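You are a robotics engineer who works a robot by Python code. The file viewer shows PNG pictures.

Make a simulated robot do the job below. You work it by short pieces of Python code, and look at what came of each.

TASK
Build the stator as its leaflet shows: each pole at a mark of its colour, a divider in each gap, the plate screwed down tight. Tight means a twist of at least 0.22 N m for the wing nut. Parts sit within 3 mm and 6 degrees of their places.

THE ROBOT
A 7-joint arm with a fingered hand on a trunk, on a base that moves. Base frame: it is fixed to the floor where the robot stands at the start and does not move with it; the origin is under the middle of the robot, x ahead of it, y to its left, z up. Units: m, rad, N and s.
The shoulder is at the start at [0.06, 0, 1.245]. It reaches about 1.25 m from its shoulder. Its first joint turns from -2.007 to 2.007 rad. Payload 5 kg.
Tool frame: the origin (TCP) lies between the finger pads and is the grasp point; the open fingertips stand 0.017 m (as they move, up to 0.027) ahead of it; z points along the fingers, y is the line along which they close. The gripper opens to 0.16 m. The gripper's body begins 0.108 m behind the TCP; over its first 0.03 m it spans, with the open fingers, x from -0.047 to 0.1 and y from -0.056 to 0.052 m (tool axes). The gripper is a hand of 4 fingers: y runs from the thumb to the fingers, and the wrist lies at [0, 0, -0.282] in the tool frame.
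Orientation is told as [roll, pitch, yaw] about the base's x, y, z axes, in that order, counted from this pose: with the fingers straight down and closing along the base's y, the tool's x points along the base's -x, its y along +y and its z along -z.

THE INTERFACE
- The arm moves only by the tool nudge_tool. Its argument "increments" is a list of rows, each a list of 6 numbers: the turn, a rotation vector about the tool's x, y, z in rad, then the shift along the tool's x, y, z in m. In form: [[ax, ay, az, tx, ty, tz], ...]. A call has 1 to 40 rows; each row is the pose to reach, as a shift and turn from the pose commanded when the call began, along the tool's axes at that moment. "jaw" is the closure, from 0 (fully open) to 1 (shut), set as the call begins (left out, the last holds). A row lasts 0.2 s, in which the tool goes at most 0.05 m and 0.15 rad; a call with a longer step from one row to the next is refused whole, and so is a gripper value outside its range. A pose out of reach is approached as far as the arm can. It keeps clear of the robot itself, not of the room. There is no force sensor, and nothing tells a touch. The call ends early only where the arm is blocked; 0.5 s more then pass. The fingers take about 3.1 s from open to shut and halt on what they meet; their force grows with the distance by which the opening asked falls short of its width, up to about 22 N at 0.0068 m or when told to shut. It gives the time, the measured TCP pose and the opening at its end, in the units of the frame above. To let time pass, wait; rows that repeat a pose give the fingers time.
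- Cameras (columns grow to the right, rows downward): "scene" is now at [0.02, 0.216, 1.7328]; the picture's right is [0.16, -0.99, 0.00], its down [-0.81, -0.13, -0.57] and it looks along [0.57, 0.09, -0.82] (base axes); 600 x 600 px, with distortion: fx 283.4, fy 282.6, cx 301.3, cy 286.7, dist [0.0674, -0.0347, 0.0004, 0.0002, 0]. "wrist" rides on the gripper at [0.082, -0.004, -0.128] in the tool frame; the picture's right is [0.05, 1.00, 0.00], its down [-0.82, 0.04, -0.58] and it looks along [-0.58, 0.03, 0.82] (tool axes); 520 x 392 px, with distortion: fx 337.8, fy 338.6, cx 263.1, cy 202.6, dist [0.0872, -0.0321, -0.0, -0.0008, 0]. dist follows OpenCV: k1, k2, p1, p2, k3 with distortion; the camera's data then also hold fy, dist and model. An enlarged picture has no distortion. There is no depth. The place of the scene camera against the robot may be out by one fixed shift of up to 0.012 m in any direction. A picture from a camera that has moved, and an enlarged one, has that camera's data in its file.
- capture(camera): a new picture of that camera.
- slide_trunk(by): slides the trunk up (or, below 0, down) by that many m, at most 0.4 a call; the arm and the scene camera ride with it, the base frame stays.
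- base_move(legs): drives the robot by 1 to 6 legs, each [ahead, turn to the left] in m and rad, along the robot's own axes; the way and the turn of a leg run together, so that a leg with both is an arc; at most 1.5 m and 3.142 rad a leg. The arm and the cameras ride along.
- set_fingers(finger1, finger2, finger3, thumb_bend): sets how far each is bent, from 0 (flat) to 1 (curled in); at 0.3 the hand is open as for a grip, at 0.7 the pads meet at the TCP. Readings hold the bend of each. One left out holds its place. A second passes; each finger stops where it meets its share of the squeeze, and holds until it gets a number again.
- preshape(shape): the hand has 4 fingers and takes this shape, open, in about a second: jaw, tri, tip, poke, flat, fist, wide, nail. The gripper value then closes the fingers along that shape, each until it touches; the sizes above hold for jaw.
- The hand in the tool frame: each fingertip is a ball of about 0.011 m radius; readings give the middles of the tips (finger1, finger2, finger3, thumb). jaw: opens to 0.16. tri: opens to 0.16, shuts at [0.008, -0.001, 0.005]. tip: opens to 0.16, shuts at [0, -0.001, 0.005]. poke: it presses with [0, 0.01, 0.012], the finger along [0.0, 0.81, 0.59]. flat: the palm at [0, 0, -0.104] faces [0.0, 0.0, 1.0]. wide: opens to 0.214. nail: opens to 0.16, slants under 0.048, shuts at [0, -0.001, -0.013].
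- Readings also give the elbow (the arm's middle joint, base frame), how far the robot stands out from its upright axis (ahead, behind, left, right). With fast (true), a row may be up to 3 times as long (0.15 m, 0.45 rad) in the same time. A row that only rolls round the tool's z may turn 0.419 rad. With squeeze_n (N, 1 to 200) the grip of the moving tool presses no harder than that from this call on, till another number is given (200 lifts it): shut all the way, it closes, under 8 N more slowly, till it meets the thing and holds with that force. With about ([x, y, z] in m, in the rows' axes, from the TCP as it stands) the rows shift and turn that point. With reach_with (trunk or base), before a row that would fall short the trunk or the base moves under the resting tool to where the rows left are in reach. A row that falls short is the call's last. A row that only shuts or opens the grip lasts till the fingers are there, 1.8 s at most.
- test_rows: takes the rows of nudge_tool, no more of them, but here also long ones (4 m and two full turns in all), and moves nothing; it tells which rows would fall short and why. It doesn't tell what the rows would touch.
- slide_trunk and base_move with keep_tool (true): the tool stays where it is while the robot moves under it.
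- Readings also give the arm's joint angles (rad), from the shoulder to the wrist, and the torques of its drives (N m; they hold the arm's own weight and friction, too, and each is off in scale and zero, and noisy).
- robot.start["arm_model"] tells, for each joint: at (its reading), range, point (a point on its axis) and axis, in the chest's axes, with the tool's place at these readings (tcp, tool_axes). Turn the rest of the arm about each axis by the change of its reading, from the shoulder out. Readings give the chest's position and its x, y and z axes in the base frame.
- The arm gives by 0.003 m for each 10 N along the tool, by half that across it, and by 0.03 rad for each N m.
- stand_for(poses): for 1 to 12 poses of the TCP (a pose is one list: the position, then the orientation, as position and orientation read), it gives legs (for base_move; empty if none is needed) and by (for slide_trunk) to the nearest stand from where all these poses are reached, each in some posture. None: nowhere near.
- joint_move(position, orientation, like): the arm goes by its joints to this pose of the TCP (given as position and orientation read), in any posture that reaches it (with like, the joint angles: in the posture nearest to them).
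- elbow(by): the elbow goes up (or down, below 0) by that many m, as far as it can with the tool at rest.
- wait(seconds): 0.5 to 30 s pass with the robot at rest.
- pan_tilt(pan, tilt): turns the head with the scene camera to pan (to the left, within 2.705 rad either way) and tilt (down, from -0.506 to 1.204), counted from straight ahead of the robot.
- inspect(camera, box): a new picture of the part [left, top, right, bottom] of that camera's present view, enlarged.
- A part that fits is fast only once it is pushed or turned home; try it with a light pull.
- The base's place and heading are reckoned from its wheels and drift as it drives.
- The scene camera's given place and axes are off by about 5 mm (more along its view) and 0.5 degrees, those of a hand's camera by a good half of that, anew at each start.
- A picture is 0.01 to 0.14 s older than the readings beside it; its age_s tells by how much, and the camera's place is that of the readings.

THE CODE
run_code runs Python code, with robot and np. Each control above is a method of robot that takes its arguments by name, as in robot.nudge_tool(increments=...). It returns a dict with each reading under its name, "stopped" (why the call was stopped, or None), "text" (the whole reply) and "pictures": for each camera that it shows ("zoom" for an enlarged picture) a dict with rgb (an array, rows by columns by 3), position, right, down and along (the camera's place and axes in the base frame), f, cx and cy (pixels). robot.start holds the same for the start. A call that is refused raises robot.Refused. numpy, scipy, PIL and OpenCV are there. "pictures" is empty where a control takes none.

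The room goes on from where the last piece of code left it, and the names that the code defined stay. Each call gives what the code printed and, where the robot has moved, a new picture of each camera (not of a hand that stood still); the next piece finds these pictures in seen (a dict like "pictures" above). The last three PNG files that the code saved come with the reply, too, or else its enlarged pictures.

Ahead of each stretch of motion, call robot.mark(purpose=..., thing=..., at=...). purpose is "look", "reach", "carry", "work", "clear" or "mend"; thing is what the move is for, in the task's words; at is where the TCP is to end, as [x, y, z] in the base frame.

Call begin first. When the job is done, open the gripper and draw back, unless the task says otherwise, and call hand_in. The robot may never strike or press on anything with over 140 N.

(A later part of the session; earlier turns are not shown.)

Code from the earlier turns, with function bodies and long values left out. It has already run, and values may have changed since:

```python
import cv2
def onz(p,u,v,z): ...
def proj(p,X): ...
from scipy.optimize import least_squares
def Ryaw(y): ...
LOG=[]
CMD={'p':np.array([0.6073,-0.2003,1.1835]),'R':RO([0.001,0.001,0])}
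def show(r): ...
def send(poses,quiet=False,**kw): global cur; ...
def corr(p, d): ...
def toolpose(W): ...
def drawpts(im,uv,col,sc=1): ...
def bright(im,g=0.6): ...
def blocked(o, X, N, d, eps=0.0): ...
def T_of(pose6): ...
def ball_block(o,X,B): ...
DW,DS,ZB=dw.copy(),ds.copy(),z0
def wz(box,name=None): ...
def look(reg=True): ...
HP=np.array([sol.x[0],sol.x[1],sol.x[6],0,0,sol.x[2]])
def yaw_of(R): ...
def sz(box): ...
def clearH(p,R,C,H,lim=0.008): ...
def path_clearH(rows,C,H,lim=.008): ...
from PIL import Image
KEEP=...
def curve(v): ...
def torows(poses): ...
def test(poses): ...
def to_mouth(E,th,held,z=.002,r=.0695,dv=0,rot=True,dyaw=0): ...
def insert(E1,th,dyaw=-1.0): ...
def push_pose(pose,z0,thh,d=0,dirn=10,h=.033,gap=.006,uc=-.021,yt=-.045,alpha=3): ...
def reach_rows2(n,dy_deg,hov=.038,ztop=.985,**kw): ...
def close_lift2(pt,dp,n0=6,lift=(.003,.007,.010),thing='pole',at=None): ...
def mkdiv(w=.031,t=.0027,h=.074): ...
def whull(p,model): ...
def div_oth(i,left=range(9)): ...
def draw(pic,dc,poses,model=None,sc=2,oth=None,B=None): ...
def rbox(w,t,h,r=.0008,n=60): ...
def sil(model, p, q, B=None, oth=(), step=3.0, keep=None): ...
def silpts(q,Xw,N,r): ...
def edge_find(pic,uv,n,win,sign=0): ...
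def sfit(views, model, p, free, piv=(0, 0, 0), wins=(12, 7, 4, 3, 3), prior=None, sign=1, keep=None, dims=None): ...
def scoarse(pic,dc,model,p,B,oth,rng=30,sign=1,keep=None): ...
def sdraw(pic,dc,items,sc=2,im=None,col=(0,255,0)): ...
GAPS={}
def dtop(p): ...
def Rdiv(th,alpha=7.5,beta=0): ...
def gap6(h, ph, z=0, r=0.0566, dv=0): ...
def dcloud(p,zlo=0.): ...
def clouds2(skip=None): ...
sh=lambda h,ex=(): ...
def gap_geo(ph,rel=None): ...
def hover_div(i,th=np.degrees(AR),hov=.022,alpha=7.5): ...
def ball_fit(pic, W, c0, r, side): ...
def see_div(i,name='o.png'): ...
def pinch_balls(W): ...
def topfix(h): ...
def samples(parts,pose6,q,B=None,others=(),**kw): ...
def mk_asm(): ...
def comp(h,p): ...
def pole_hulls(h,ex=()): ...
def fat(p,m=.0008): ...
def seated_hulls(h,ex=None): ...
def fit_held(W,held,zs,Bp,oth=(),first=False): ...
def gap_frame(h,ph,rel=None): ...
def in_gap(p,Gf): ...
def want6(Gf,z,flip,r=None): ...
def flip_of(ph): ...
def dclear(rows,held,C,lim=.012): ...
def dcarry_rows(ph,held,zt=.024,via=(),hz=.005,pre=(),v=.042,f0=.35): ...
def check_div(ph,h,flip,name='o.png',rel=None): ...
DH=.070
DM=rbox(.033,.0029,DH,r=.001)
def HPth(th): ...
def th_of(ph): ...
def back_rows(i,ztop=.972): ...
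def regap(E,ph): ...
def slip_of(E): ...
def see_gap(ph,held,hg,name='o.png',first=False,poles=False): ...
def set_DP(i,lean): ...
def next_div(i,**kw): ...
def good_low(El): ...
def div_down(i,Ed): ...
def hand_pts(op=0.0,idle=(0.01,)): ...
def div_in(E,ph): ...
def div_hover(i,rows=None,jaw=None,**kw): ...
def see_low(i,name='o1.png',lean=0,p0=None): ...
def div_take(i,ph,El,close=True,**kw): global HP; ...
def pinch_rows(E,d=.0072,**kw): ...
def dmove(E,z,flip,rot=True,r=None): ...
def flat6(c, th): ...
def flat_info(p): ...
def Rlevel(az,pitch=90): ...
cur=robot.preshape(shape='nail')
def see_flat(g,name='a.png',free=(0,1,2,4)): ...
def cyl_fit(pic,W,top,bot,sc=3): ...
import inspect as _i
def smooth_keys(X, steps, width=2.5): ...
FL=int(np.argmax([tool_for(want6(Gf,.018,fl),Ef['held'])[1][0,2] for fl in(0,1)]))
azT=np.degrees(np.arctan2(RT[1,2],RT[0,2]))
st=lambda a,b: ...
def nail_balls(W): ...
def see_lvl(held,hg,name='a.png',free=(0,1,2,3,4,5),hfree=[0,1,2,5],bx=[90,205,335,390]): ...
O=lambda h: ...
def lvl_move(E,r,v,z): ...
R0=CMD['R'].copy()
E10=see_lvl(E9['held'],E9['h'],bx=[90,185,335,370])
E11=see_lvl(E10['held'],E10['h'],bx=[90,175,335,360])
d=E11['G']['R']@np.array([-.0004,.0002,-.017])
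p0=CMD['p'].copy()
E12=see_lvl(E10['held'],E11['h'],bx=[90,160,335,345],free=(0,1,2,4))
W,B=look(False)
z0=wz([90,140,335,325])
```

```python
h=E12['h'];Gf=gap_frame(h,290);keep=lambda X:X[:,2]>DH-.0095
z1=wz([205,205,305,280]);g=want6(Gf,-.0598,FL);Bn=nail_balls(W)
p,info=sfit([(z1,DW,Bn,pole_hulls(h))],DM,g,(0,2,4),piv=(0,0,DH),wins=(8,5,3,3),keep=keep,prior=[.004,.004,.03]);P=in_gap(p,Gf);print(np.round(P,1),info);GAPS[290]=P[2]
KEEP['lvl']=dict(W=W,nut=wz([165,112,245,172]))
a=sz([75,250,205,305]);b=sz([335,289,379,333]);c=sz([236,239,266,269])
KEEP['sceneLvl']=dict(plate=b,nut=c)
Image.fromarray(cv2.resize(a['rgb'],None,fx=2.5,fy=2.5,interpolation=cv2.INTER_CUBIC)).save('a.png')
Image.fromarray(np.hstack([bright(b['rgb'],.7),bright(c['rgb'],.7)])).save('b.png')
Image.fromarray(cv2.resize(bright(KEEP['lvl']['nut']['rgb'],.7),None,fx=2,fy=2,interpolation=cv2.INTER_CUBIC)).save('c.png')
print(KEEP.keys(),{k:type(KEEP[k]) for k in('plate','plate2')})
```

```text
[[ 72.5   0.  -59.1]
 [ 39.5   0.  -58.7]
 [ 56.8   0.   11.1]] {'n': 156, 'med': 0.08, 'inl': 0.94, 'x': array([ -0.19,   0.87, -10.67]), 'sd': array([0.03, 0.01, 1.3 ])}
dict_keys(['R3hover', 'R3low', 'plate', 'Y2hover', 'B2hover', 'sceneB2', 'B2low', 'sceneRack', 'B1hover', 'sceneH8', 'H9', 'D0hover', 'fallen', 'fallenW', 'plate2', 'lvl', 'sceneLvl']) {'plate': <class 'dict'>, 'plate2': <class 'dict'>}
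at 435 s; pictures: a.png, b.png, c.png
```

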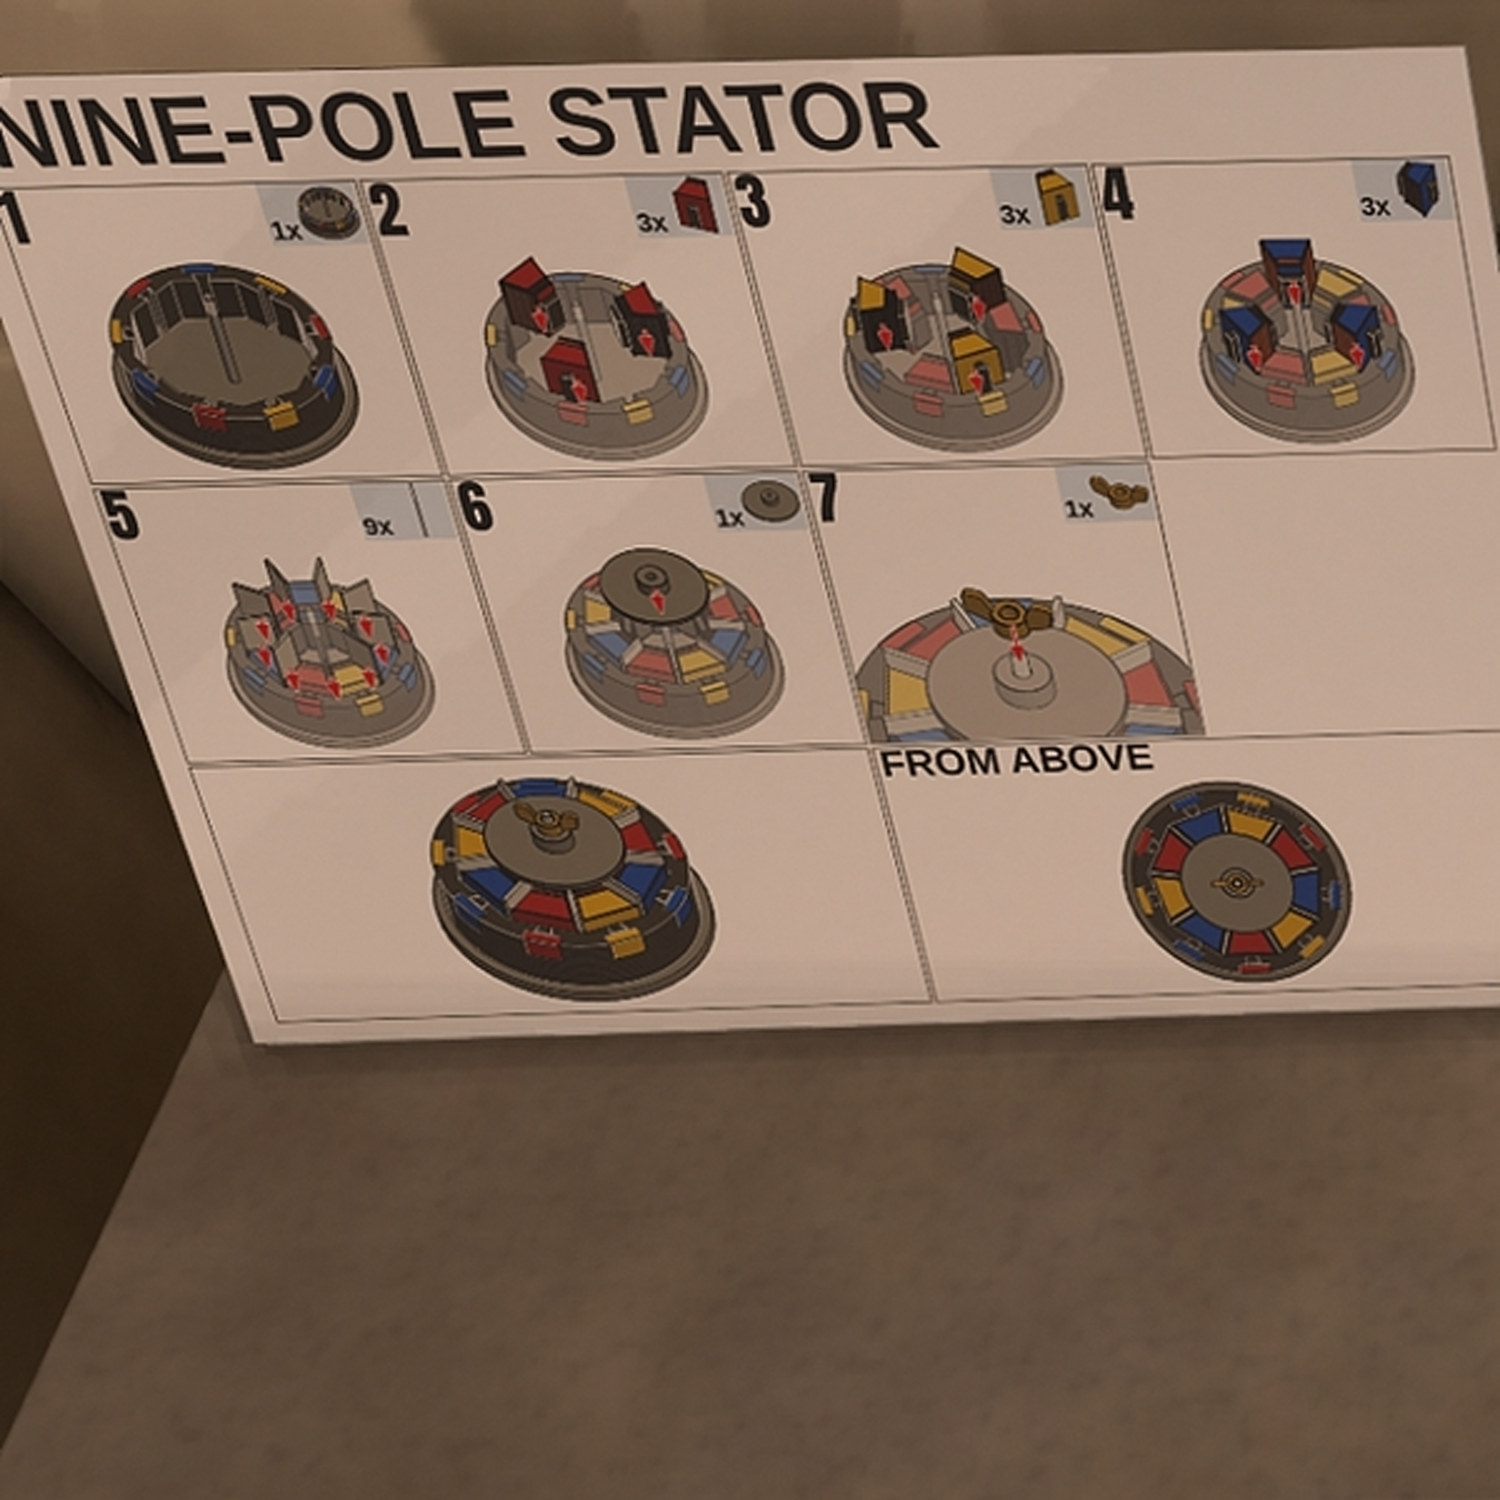

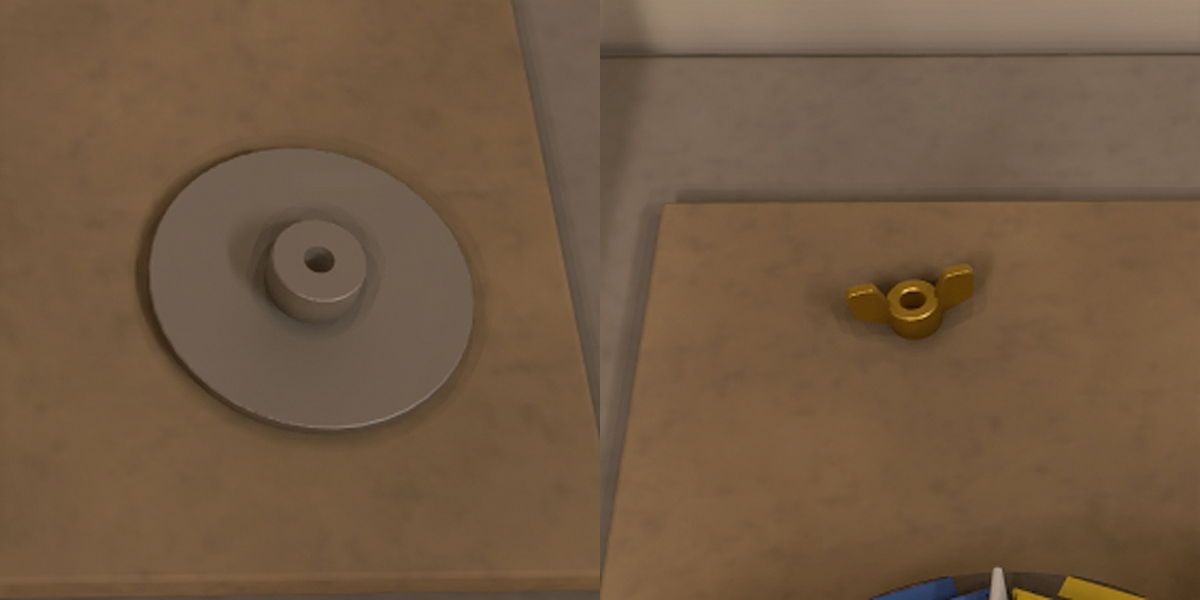

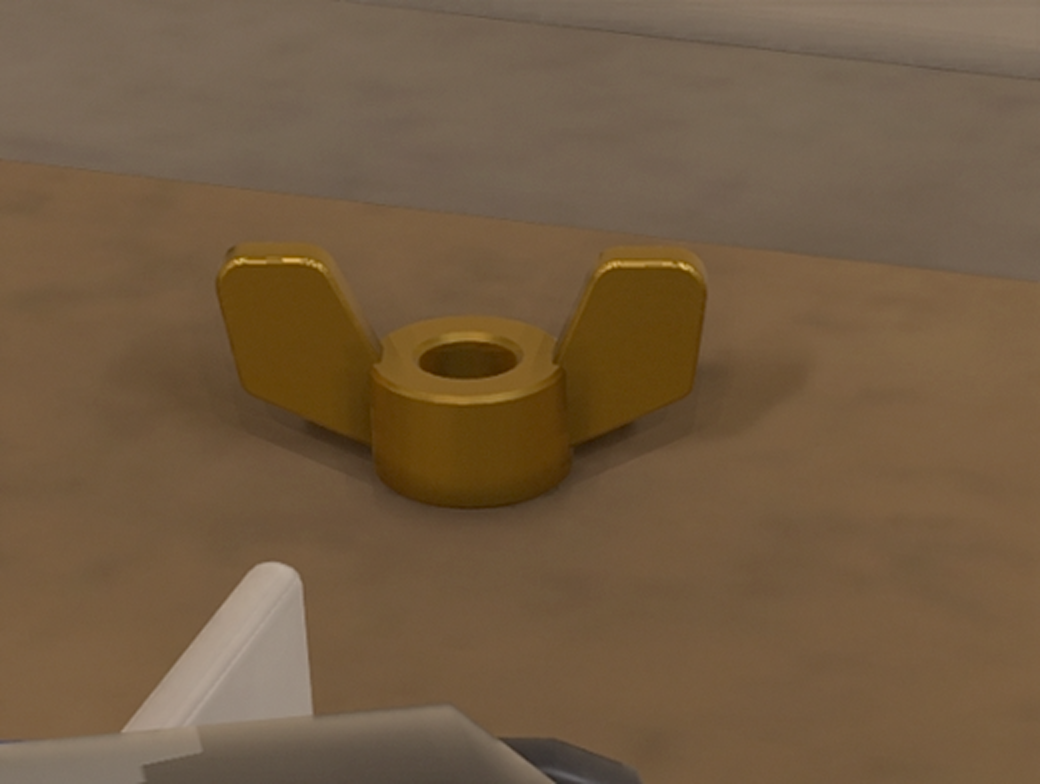

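```python
def desc(x,d=0):
    if isinstance(x,dict) and 'rgb' in x: return 'pic%s'%(x['rgb'].shape[:2],)
    if isinstance(x,dict): return {k:desc(v) for k,v in x.items()}
    if isinstance(x,(list,tuple)): return [desc(v) for v in x][:8]
    return type(x).__name__
for k in('plate','plate2','H9','B1hover','B2hover'): print(k,desc(KEEP[k]))
```

```text
plate {'W': 'pic(392, 520)', 'cmd': ['ndarray', 'ndarray'], 'z': ['pic(392, 520)', 'pic(392, 520)']}
plate2 {'W': 'pic(392, 520)', 'z': ['pic(392, 520)']}
H9 {'W': 'pic(392, 520)', 'cmd': {'p': 'ndarray', 'R': 'ndarray'}, 'z': ['pic(392, 520)', 'pic(392, 520)', 'pic(392, 520)', 'pic(392, 520)', 'pic(392, 520)', 'pic(392, 520)', 'pic(392, 520)']}
B1hover {'W': 'pic(392, 520)', 'cmd': {'p': 'ndarray', 'R': 'ndarray'}, 'z': ['pic(392, 520)']}
B2hover {'W': 'pic(392, 520)', 'cmd': {'p': 'ndarray', 'R': 'ndarray'}, 'z': ['pic(392, 520)', 'pic(392, 520)', 'pic(392, 520)', 'pic(392, 520)']}
at 435 s; pictures: none, as the robot has not moved
```

```python
def tile(pics,n=2,g=.7,sc=1.5):
    ims=[cv2.resize(bright(p['rgb'],g) if isinstance(p,dict) else p,(int(520*sc),int(392*sc)),interpolation=cv2.INTER_CUBIC) for p in pics]
    while len(ims)%n: ims.append(ims[0]*0)
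    return np.vstack([np.hstack(ims[i:i+n]) for i in range(0,len(ims),n)])
Image.fromarray(tile(KEEP['plate']['z']+KEEP['plate2']['z']+[KEEP['B1hover']['z'][0]])).save('a.png')
Image.fromarray(tile(KEEP['H9']['z']+[KEEP['B2hover']['z'][2]],n=3,sc=1.2)).save('b.png')
```

```text
at 435 s; pictures: a.png, b.png
```

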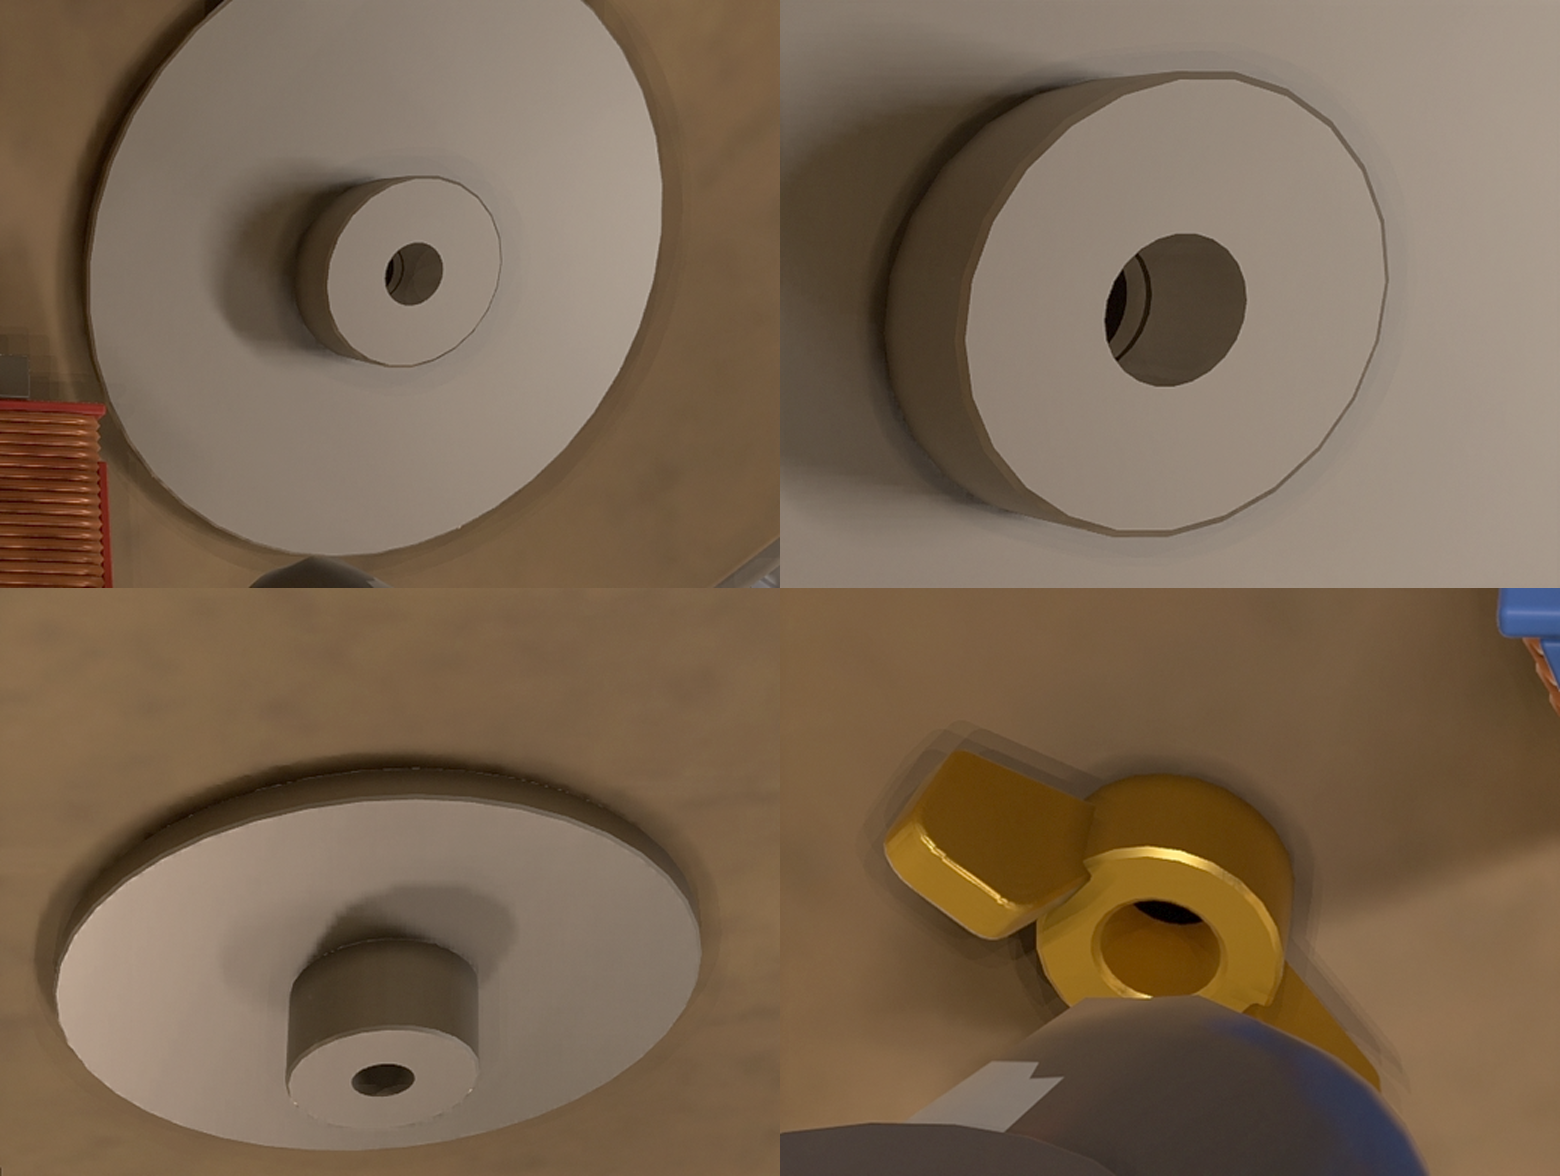

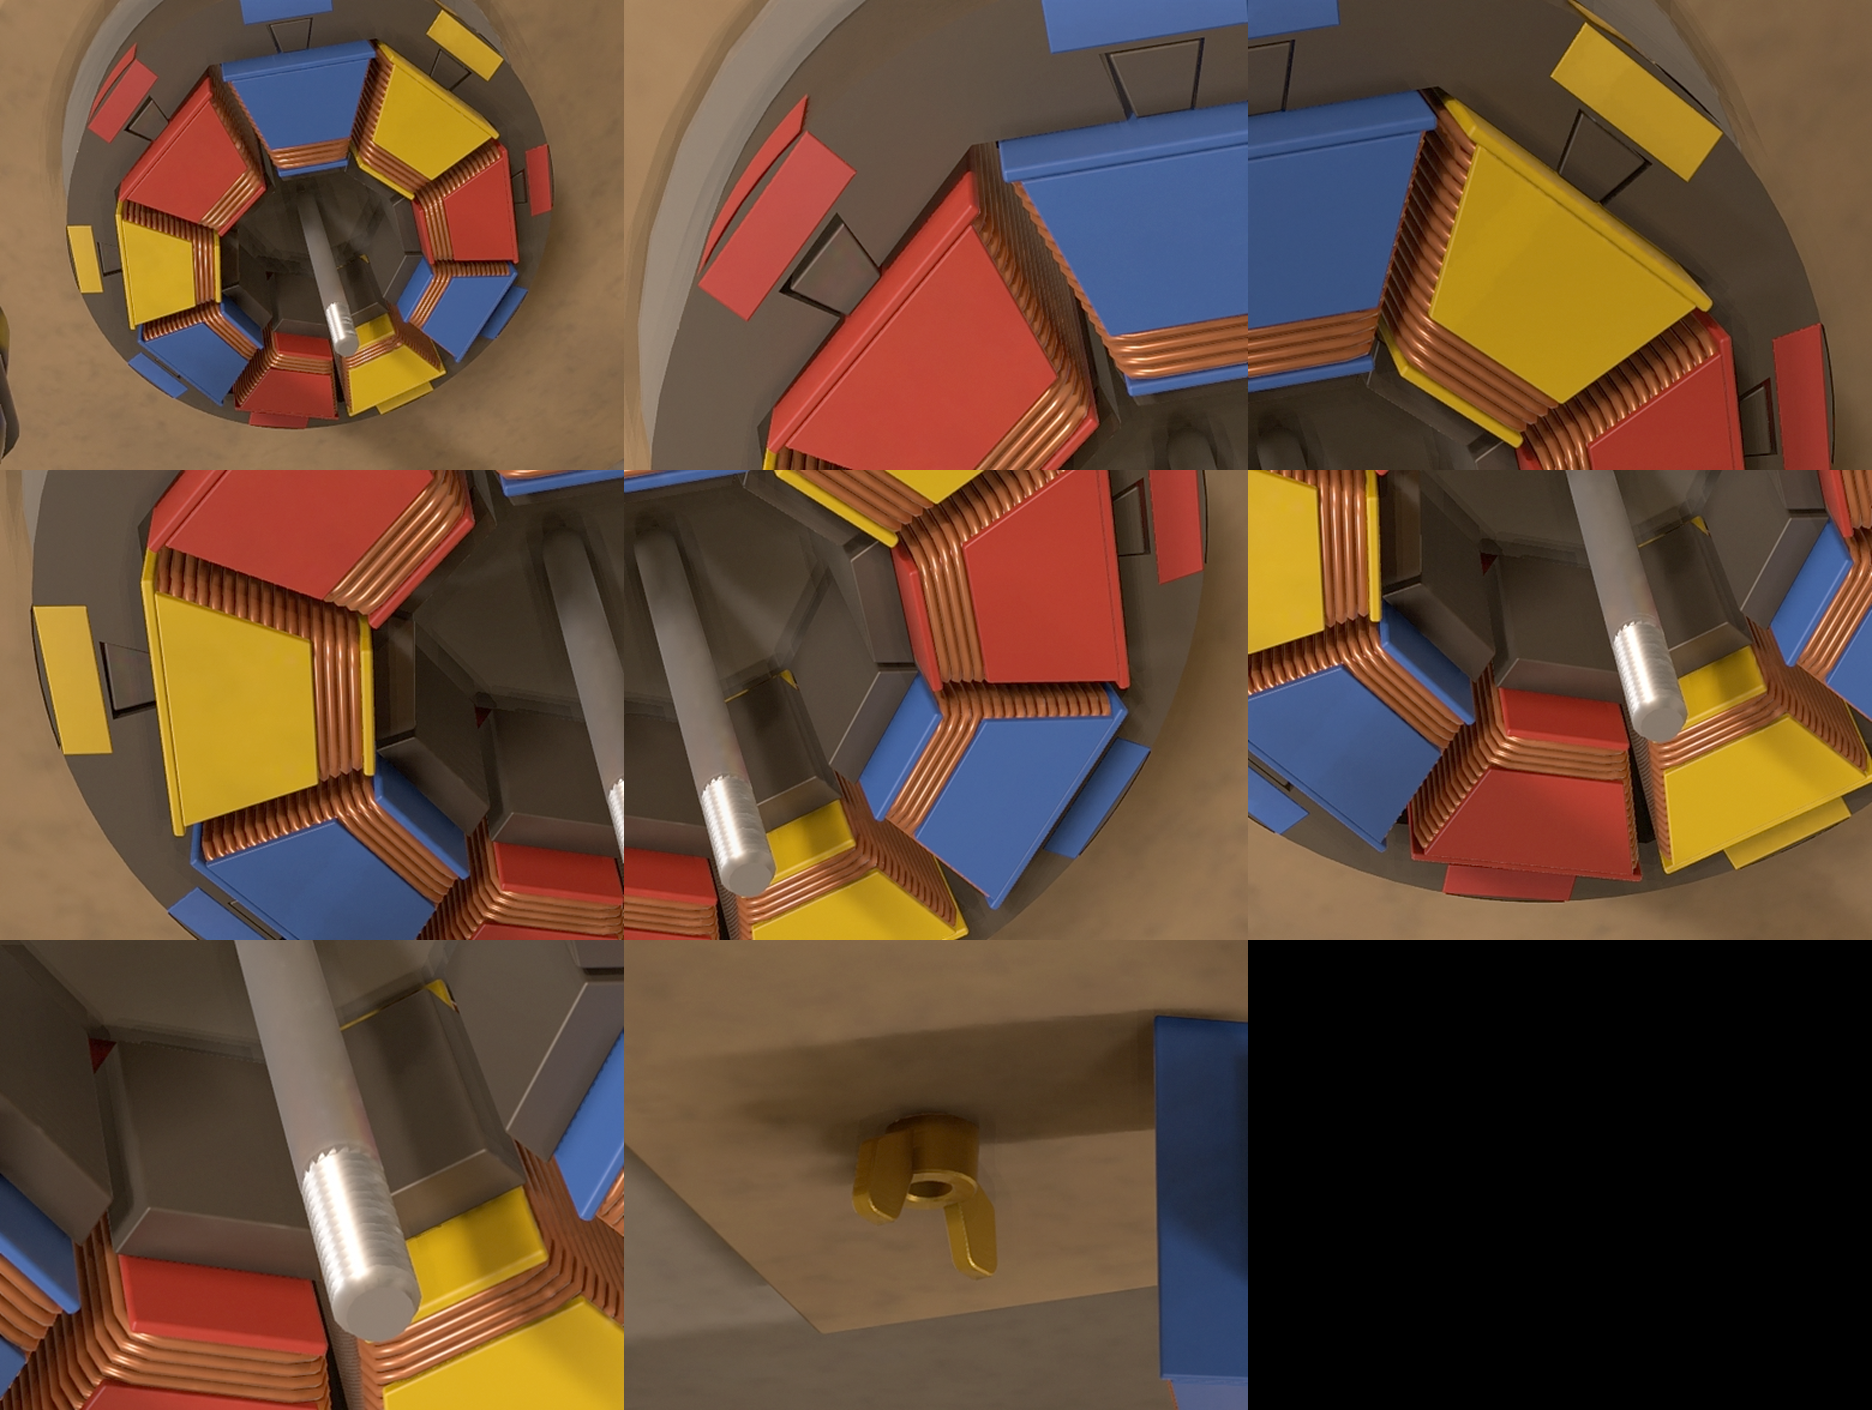

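```python
def circ_pts(circs,p,q,B=None,oth=(),step=4.):
    # circs: (radius,height,which) about body z; which: all / near / far
    R,t=T_of(p);o=R.T@(q['position']-t);a0=np.arctan2(o[1],o[0]);out=[];h,w=q['rgb'].shape[:2]
    for k,(r,z,wh) in enumerate(circs):
        n=max(12,int(2*np.pi*r*q['f']/np.linalg.norm(o)/step));a=np.arange(n)*2*np.pi/n;c=np.cos(a-a0)
        a=a[{'all':c>-2,'near':c>.45,'far':c<-.1}[wh]];X=np.c_[r*np.cos(a),r*np.sin(a),z+0*a];Xw=X@R.T+t
        u=proj(q,Xw);tg=proj(q,np.c_[r*np.cos(a+.01),r*np.sin(a+.01),z+0*a]@R.T+t)-u;N=np.c_[tg[:,1],-tg[:,0]];N/=np.linalg.norm(N,axis=1)[:,None]
        ok=(u[:,0]>8)&(u[:,0]<w-9)&(u[:,1]>8)&(u[:,1]<h-9)
        if B is not None: ok&=~ball_block(q['position'],Xw,B)
        for Nw,d in oth: ok&=~blocked(q['position'],Xw,Nw,d,eps=.001)
        out.append((np.full(ok.sum(),k),a[ok],u[ok],N[ok]))
    return [np.concatenate(x) for x in zip(*out)]
def cfit(views,cf,x0,pf,wins=(12,7,4,3),prior=None):
    # cf(x,i)->circles, pf(x,i)->pose for view i
    x=np.array(x0,float)
    for win in wins:
        D=[]
        for i,(pic,dc,B,oth) in enumerate(views):
            q=corr(pic,dc);k,a,u,N=circ_pts(cf(x,i),pf(x,i),q,B,oth)
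            if len(k)<3: continue
            uv,ok,w=edge_find(pic,u,N,win,0);D.append((i,q,k[ok],a[ok],N[ok],uv[ok],w[ok]))
        def f(y):
            r=[]
            for i,q,k,a,N,uv,w in D:
                c=np.array([cc[:2] for cc in cf(y,i)])[k];R,t=T_of(pf(y,i));r.append(((proj(q,np.c_[c[:,0]*np.cos(a),c[:,0]*np.sin(a),c[:,1]]@R.T+t)-uv)*N).sum(1)*w)
            r=np.concatenate(r);return r if prior is None else np.r_[r,(y-x0)/np.array(prior)]
        s=least_squares(f,x,loss='cauchy',f_scale=max(.7,win/4),x_scale=.001);x=s.x
    r=s.fun;return x,dict(n=len(r),med=round(float(np.median(np.abs(r))),2),inl=round(float((np.abs(r)<1.2).mean()),2),sd=np.round(np.sqrt(np.diag(np.linalg.pinv(s.jac.T@s.jac)))*1000,2))
def cdraw(pic,dc,circs,p,B=None,oth=(),im=None,col=(0,255,0)):
    if im is None: im=cv2.resize(bright(pic['rgb'],.7),None,fx=2,fy=2,interpolation=cv2.INTER_CUBIC)
    drawpts(im,circ_pts(circs,p,corr(pic,dc),B,oth)[2],col,2);return im
T=lambda pts,off=(0,0):(np.array(pts,float)-off+.5)/1.5-.5
z3=KEEP['plate2']['z'][0];za=KEEP['plate']['z'][0];zb=KEEP['plate']['z'][1]
man=[(z3,{0:T([(57,995),(701,955),(400,798),(350,1150),(130,1095),(600,1075),(200,842),(600,842)],(0,588)),1:T([(400,768),(250,795)],(0,588)),2:T([(287,1085),(479,1075),(385,1030),(380,1129)],(0,588)),3:T([(385,940),(320,956)],(0,588)),4:T([(352,1081),(415,1079),(383,1064),(383,1096)],(0,588))}),
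     (za,{0:T([(90,300),(662,200),(340,555),(125,130),(600,10),(560,445),(150,465)]),2:T([(329,285),(501,255),(430,177),(398,366)]),3:T([(297,275)]),4:T([(385,276),(443,271),(416,242),(411,305)])})]
def pcs(x): return [(x[0],x[1],'all'),(x[0],0,'near'),(x[2],x[3],'all'),(x[2],x[1],'near'),(x[4],x[3],'all')]
def f(x):
    r=[]
    for i,(pic,d) in enumerate(man):
        q=corr(pic,DW)
        for k,uv in d.items():
            rr,z,_=pcs(x)[k];r+=[np.linalg.norm(onz(q,u,v,ZB+z+x[9]*i)[:2]-x[5+2*i:7+2*i])-rr for u,v in uv]
    return np.r_[r,x[9]*.1]*1000
s=least_squares(f,[.047,.004,.0125,.02,.004,.574,.095,.574,.095,0],x_scale=.001);print(s.x*1000,np.abs(s.fun).max())
V=[(z3,DW,None,()),(za,DW,None,()),(zb,DW,None,())];pf=lambda x,i:np.r_[x[5+2*min(i,1):7+2*min(i,1)],ZB+x[9]*min(i,1),0,0,0]
x,inf=cfit(V,lambda x,i:pcs(x),s.x,pf,wins=(4,3,2.5),prior=[1]*9+[.002]);print(np.round(x*1000,2),inf);PX=x
Image.fromarray(tile([cdraw(v[0],DW,pcs(x),pf(x,i)) for i,v in enumerate(V)],sc=1.8)).save('a.png')
```

```text
[ 47.5935   5.0719  13.5799  19.4515   4.5457 571.8665  97.9495 575.416
  96.2512   1.1942] 1.726544138412396
[ 48.16   5.13  13.61  19.38   4.59 571.77  97.86 574.67  95.63  -1.03] {'n': 923, 'med': 0.26, 'inl': 0.99, 'sd': array([0.03, 0.06, 0.02, 0.07, 0.02, 0.1 , 0.03, 0.05, 0.06, 0.16])}
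at 435 s; pictures: a.png
```

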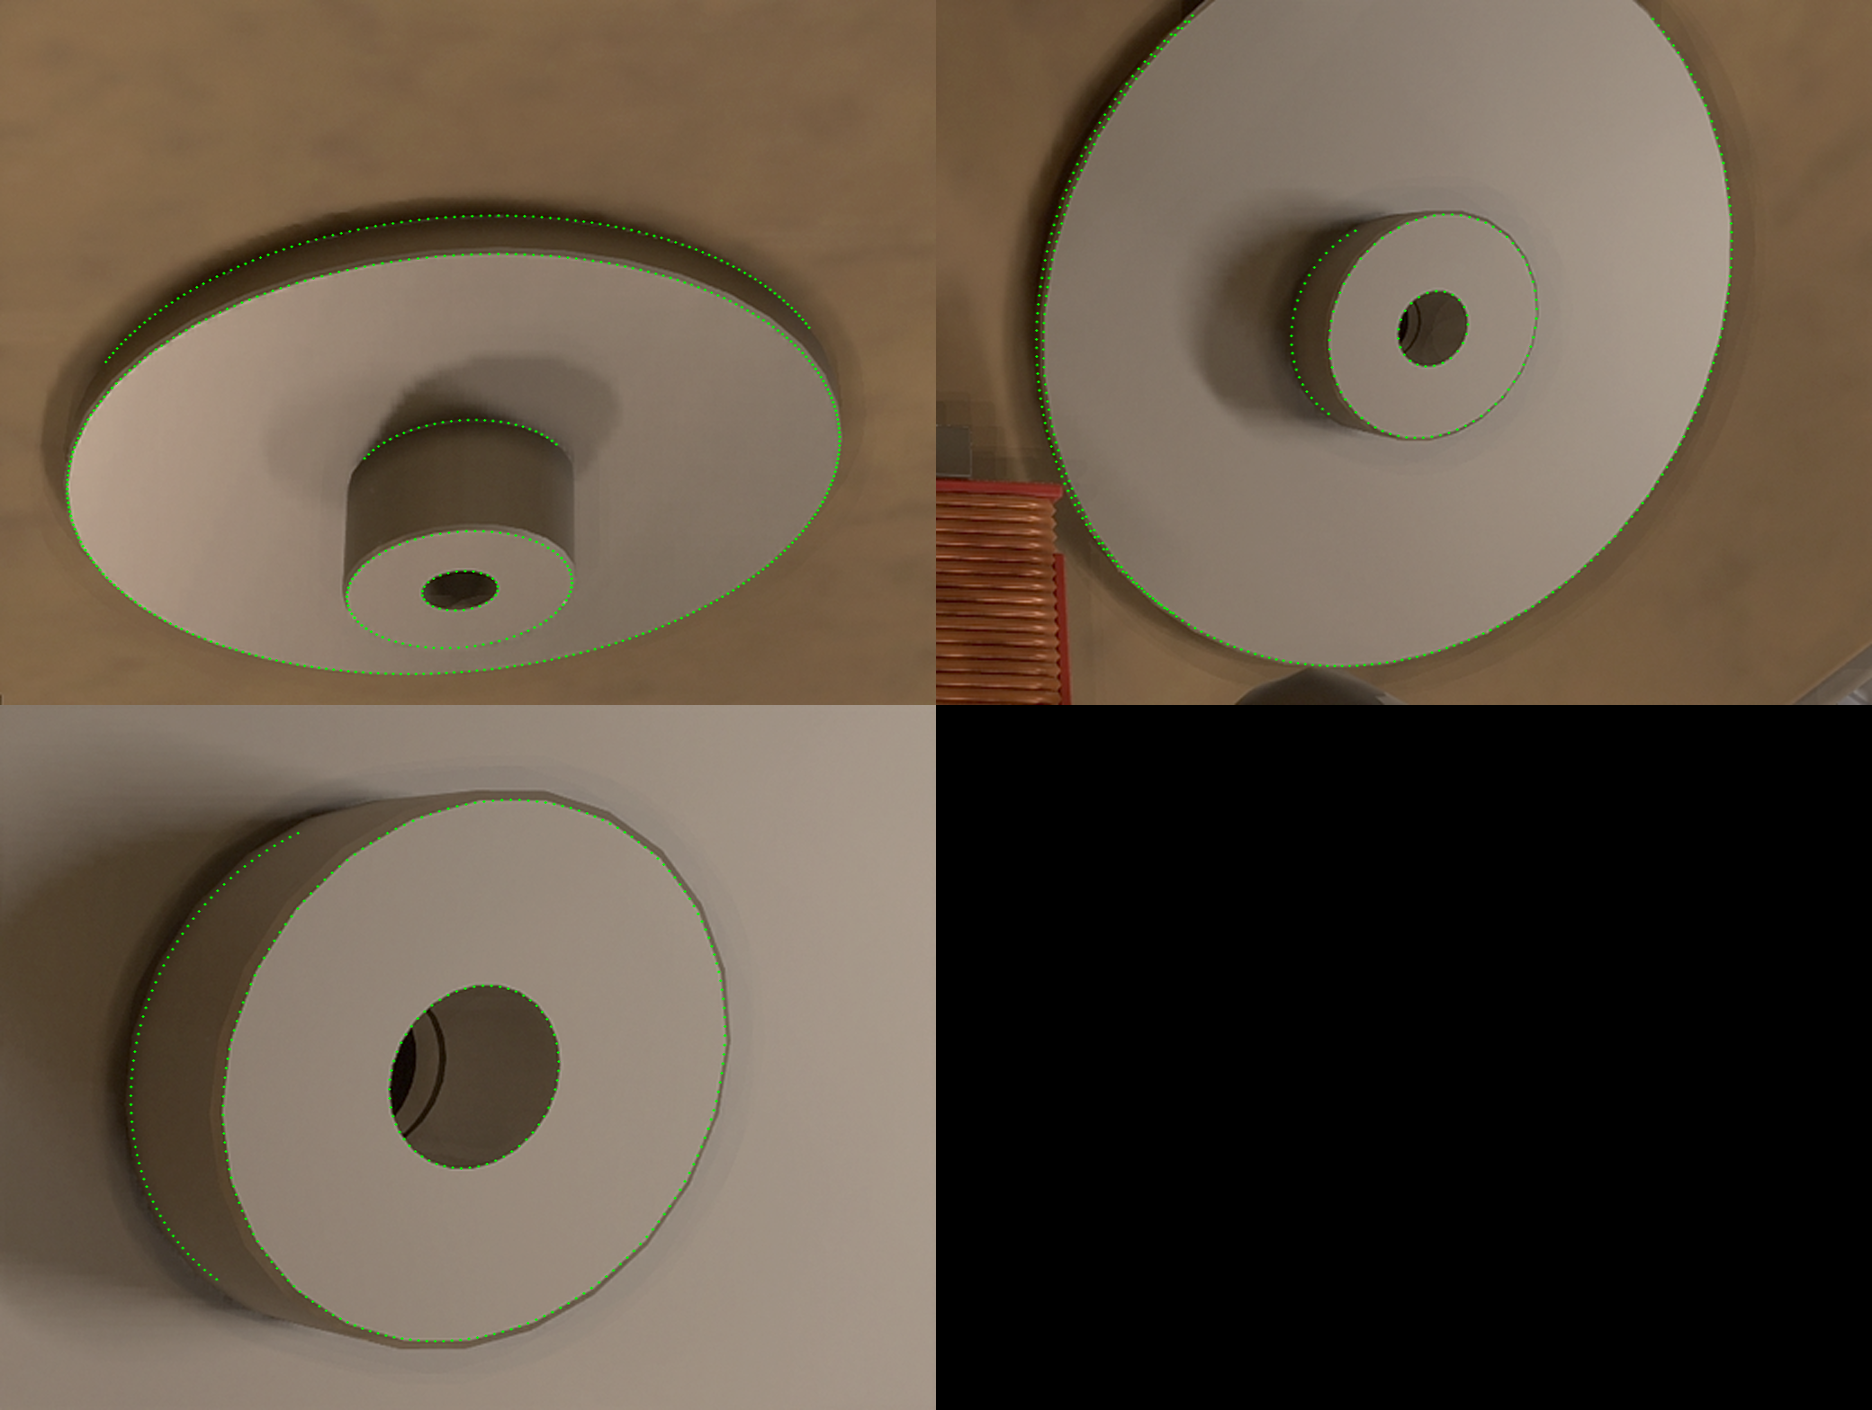

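```python
PC=[(.0481,.005,'all'),(.0485,0,'near'),(.0136,.019,'all'),(.014,.005,'near'),(.0046,.019,'all')]
dirv=lambda a:np.array([np.cos(np.radians(a)),np.sin(np.radians(a)),0])
p0=CMD['p'].copy();pS=np.array([.562,.325,1.0]);pH=np.array([.5735,.0965,.895])+.011*dirv(100)
K=[[*p0,azT,90],[*(p0-.002*dirv(azT)+[0,0,.012]),azT,90],[*(p0-.003*dirv(azT)+[0,0,.042]),azT,90],[.561,.37,1.0,50,72],[*pS,85,52]]
st=lambda a,b:max(np.linalg.norm(b[:3]-a[:3])/.022,np.radians(np.linalg.norm(b[3:]-a[3:]))/.125)
rowsA=[(x[:3],Rlevel(x[3],x[4])) for x in smooth_keys(K,st,2)]
K=[[*pS,85,52],[.568,.19,.965,97,15],[*pH,100,0]];st2=lambda a,b:max(np.linalg.norm(b[:3]-a[:3])/.035,np.radians(np.linalg.norm(b[3:]-a[3:]))/.125)
rowsB=[(x[:3],Rlevel(x[3],x[4])) for x in smooth_keys(K,st2,2.5)]
print(len(rowsA),len(rowsB),test(rowsA+rowsB))
W,B=look(False);p_,R_=toolpose(W);Bt=np.c_[(B[:,:3]-p_)@R_,B[:,3]]
HN={n:(Bt[i*24:(i+1)*24,:3],r) for i,(n,r) in enumerate((('thumb',.017),('f1',.016),('f2',.016),('f3',.016)))}
HN['body']=(np.array([[x,y,z] for x in(-.047,0,.05,.1) for y in(-.056,0,.052) for z in(-.108,-.138,-.167)]),.003)
C=clouds2();print(path_clearH(rowsA[3:]+rowsB,C,HN,.03))
# where the housing would appear at the stop
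q=corr(W,DW);Rs=Rlevel(85,52);qs=dict(q);qs['position']=pS+Rs@R_.T@(q['position']-p_)
for k in('right','down','along'): qs[k]=Rs@R_.T@q[k]
print(proj(qs,np.array([HP[:3]+.074*dirv(a)+[0,0,.022] for a in range(10,360,40)])).round(0).tolist())
print([(r['shape'],r['opening'],r['fingertips']) for p,R,r in LOG if r.get('shape')=='jaw' and .025<r['opening']<.05][:6])
xs=np.array([np.array(r['fingertips'])[:,0]-[.03,0,-.03,0] for p,R,r in LOG if 'fingertips' in r]);print(xs.std(0),np.abs(xs).max(0))
```

```text
15 12 would fall short: row 1, 2, 3, 4, 5, 6, 7, 8, 9, 10, 11, 12, 13, 14, 15, 16, 17, 18 (row 1: the arm would meet the robot's body; short by 0.003 m and 1.065 rad; another posture of the arm reaches the last pose; with reach_with the robot looks for a place from which the rows are in reach)
{'thumb/hous': (0.8, 7), 'thumb/poles': (-0.6, 10), 'thumb/G290': (6.7, 13), 'f1/rod': (-18.2, 1), 'f1/poles': (-3.9, 0), 'f1/G10': (20.1, 1), 'f1/G50': (20.5, 0), 'f1/G90': (8.8, 0), 'f1/G130': (-6.0, 0), 'f1/G170': (1.5, 2), 'f1/G210': (0.7, 6), 'f1/G330': (17.6, 2), 'f1/G290': (15.7, 4), 'f2/rod': (4.7, 0), 'f2/poles': (-14.0, 5), 'f2/G130': (27.9, 0), 'f2/G170': (9.6, 0), 'f2/G210': (-3.4, 1), 'f2/G250': (-15.3, 4), 'f2/G290': (10.6, 3), 'f3/hous': (-15.1, 5), 'f3/poles': (-15.5, 1), 'f3/G170': (10.2, 0), 'f3/G210': (-15.1, 1), 'f3/G250': (-8.6, 5), 'body/rod': (-0.7, 9), 'body/hous': (-1.9, 11), 'body/poles': (-2.6, 2), 'body/G10': (4.6, 13), 'body/G50': (0.2, 2), 'body/G250': (1.6, 5), 'body/G330': (6.2, 11), 'body/G290': (-0.8, 7), 'f1/G250': (-0.2, 7), 'f2/hous': (4.0, 8), 'body/G210': (8.2, 14), 'body/G90': (4.2, 6), 'thumb/G330': (6.1, 9), 'body/G130': (2.2, 8), 'body/G170': (7.4, 9), 'f1/hous': (26.1, 9)}
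[[145078150.0, -62523653.0], [791.0, 28.0], [386.0, 124.0], [125.0, 97.0], [-32.0, 49.0], [-3401.0, -2528.0], [445.0, 541.0], [167.0, 495.0], [-183.0, 550.0]]
[('jaw', 0.0428, [[0.0302, 0.0311, 0.0055], [0.0006, 0.0317, 0.0053], [-0.0299, 0.0323, 0.0058], [-0.0005, -0.0339, 0.0045]]), ('jaw', 0.0465, [[0.0293, 0.0338, 0.0061], [0.0007, 0.0366, 0.0058], [-0.0297, 0.032, 0.0059], [-0.0008, -0.0361, 0.0046]]), ('jaw', 0.045, [[0.0298, 0.0327, 0.0054], [-0.0002, 0.0333, 0.0058], [-0.0293, 0.0336, 0.0057], [-0.0008, -0.0361, 0.0046]]), ('jaw', 0.0422, [[0.0299, 0.0307, 0.0063], [0.0005, 0.0326, 0.0061], [-0.0302, 0.03, 0.0063], [0.0, -0.034, 0.004]]), ('jaw', 0.0474, [[0.029, 0.034, 0.0061], [-0.0001, 0.035, 0.0055], [-0.0303, 0.0332, 0.0063], [0.0007, -0.0373, 0.0049]]), ('jaw', 0.0474, [[0.029, 0.034, 0.0061], [-0.0001, 0.035, 0.0055], [-0.0303, 0.0332, 0.0063], [0.0007, -0.0373, 0.0049]])]
[0.0004 0.0004 0.0004 0.0004] [0.0014 0.0014 0.001  0.0011]
at 435 s; pictures: scene, wrist
```

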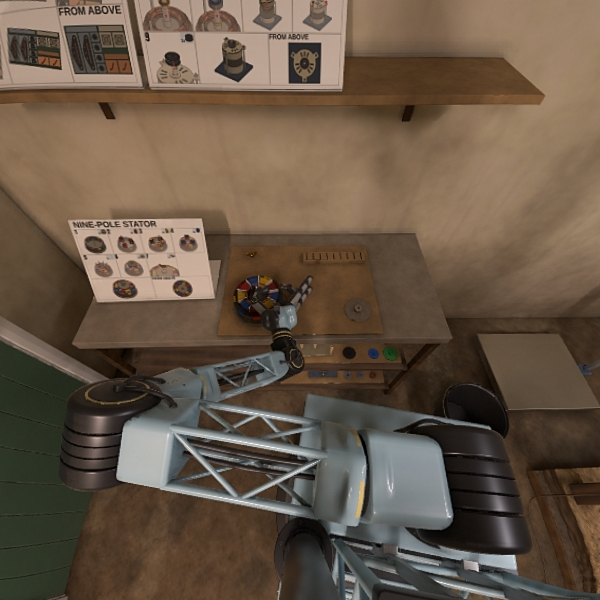

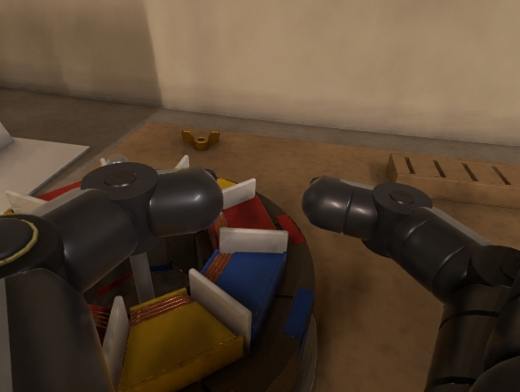

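```python
import dis,types
def gl(code):
    s={i.argval for i in dis.get_instructions(code) if i.opname=='LOAD_GLOBAL'}
    for c in code.co_consts:
        if isinstance(c,types.CodeType): s|=gl(c)
    return s
mine='f W B S Gf fl pT RT FL azT K st rows C p_ R_ Bt HN r zs z0 z1 z2 p O pics fr h i1 q d Wf im ph p0 R0 keep g Bn info P a b c k T z3 za zb man s V pf x inf PX PC dirv pS pH st2 Rs qs xs tile desc'.split()
for n,fn in list(globals().items()):
    if isinstance(fn,types.FunctionType) and fn.__globals__ is globals():
        u=gl(fn.__code__)&set(mine)
        if u: print(n,u)
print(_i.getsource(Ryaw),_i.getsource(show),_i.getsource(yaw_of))
```

```text
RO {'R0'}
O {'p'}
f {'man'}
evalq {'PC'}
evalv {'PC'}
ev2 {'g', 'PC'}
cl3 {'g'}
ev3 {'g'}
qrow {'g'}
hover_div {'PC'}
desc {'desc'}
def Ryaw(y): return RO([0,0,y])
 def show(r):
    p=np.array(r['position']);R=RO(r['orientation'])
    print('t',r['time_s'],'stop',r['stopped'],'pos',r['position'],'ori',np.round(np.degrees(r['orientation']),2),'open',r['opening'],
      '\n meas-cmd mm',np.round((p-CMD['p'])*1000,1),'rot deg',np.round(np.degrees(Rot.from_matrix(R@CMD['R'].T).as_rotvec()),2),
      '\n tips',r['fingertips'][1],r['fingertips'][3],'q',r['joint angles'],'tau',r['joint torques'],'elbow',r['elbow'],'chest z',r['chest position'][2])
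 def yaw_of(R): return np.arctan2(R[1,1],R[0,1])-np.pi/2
at 435 s; pictures: none, as the robot has not moved
```

```python
R0=np.diag([-1.,1,-1]); show(cur)
p0=CMD['p'].copy()
K=[[*p0,azT,90],[*(p0-.002*dirv(azT)+[0,0,.012]),azT,90],[*(p0-.003*dirv(azT)+[0,0,.042]),azT,90],[.561,.37,1.0,50,72],[*pS,85,52]]
rowsA=[(x[:3],Rlevel(x[3],x[4])) for x in smooth_keys(K,st,2)]
K=[[*pS,85,52],[.568,.19,.965,97,15],[*pH,100,0]]
rowsB=[(x[:3],Rlevel(x[3],x[4])) for x in smooth_keys(K,st2,2.5)]
print(len(rowsA),len(rowsB),test(rowsA+rowsB));print(np.round(torows(rowsA)[:4],4))
print(path_clearH(rowsA[3:]+rowsB,C,HN,.03))
Rs=Rlevel(85,52);qs['position']=pS+Rs@R_.T@(q['position']-p_)
for k in('right','down','along'): qs[k]=Rs@R_.T@q[k]
print(proj(qs,np.array([HP[:3]+.074*dirv(a)+[0,0,.022] for a in range(10,360,40)])).round(0).tolist())
```

```text
t 435.2 stop None pos [0.562, 0.4017, 0.9358] ori [-75.8   90.07 123.76] open 0.0307 
 meas-cmd mm [-0.7  0.2 -1.5] rot deg [-0.06 -0.04  0.19] 
 tips [-0.0003, 0.0265, -0.011] [-0.0002, -0.0289, -0.0134] q [-1.649, 1.445, -0.649, 2.244, 0.911, -1.248, 2.318] tau [0.39, -33.62, -11.14, 4.4, 1.12, -1.48, 0.06] elbow [0.0468, 0.4994, 1.2733] chest z 1.2437
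15 12 every row is in reach
[[ 0.      0.      0.      0.0055  0.     -0.0008]
 [ 0.     -0.     -0.      0.021   0.     -0.002 ]
 [ 0.0275 -0.0162 -0.0002  0.0376  0.0015 -0.0033]
 [ 0.1043 -0.0613 -0.0032  0.046   0.0057 -0.0048]]
{}
[[315.0, 51.0], [280.0, 6.0], [222.0, -10.0], [164.0, 7.0], [131.0, 53.0], [140.0, 110.0], [193.0, 148.0], [262.0, 146.0], [309.0, 106.0]]
at 435 s; pictures: scene, wrist
```

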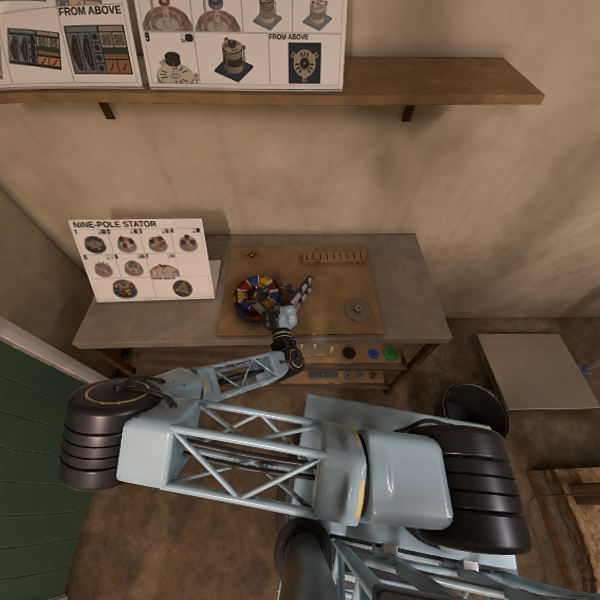

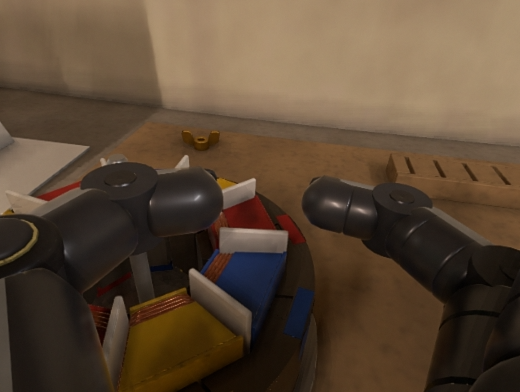

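```python
C=clouds2();W,B=look(False);p_,R_=toolpose(W);Bt=np.c_[(B[:,:3]-p_)@R_,B[:,3]]
HN.update({n:(Bt[i*24:(i+1)*24,:3],r) for i,(n,r) in enumerate((('thumb',.017),('f1',.016),('f2',.016),('f3',.016)))})
K=[[*p0,azT,90],[*(p0-.002*dirv(azT)+[0,0,.012]),azT,90],[*(p0-.003*dirv(azT)+[0,0,.042]),azT,90],[.561,.37,1.0,50,74],[*pS,85,55]]
rowsA=[(x[:3],Rlevel(x[3],x[4])) for x in smooth_keys(K,st,2)]
for p,R in rowsA[:8]: print(np.round(p,4),clearH(p,R,C,HN,.04))
print(C['rod'].min(0),C['rod'].max(0),Bt[:24:4].round(3).tolist())
```

```text
[0.562  0.4012 0.9427] {'thumb/rod': 5.0, 'thumb/hous': 34.2, 'thumb/poles': 22.4, 'thumb/G170': 21.2, 'thumb/G210': 13.7, 'thumb/G250': 16.5, 'thumb/G330': 32.7, 'thumb/G290': 18.0, 'f2/hous': 35.3, 'f2/poles': 26.1, 'f2/G250': 39.6, 'f2/G290': 19.1, 'body/hous': 16.6, 'body/poles': 28.0, 'body/G210': 35.0}
[0.5608 0.4008 0.958 ] {'thumb/rod': 7.6, 'thumb/poles': 37.7, 'thumb/G170': 34.5, 'thumb/G210': 28.8, 'thumb/G250': 30.5, 'thumb/G290': 32.2, 'f2/G290': 33.3, 'body/hous': 25.2, 'body/poles': 34.5, 'body/G210': 36.0}
[0.5601 0.399  0.9746] {'thumb/rod': 19.1}
[0.5601 0.3946 0.9832] {'thumb/rod': 30.8}
[0.5603 0.3887 0.9873] {}
[0.5605 0.3827 0.9914] {}
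[0.5608 0.3767 0.9954] {}
[0.561  0.3704 0.9987] {}
[0.5412 0.4563 0.85  ] [0.5412 0.4563 0.948 ] [[-0.0, -0.029, -0.013, 0.014], [0.0, -0.035, -0.016, 0.015], [-0.0, -0.04, -0.019, 0.016], [0.0, -0.053, -0.04, 0.018], [-0.0, -0.063, -0.056, 0.019], [0.0, -0.054, -0.083, 0.018]]
at 435 s; pictures: none, as the robot has not moved
```

```python
robot.mark(purpose='clear',thing='divider',at=[float(v) for v in pS])
send(rowsA)
W,B=look();zA=wz([110,0,345,177]);zq=[wz([110,0,235,94]),wz([215,0,340,94]),wz([110,80,235,174]),wz([215,80,340,174])]
KEEP['alldiv']=dict(W=W,z=[zA]+zq,B=B)
Image.fromarray(cv2.resize(bright(zA['rgb'],.7),None,fx=2.5,fy=2.5,interpolation=cv2.INTER_CUBIC)).save('a.png');Image.fromarray(tile(zq,sc=1.8)).save('b.png')
```

```text
t 438.8 stop None pos [0.5611, 0.3245, 1.0006] ori [  0.17  54.95 -94.82] open 0.0308 
 meas-cmd mm [-0.9 -0.5  0.6] rot deg [-0.06 -0.09  0.03] 
 tips [-0.0003, 0.0265, -0.011] [-0.0002, -0.0289, -0.0134] q [-1.162, 1.318, -1.216, 2.241, -1.018, -1.944, 2.175] tau [0.43, -32.73, -14.39, -1.06, 0.92, -1.25, -0.06] elbow [0.2902, 0.4322, 1.3554] chest z 1.2438
at 439 s; pictures: scene, wrist, a.png, b.png
```

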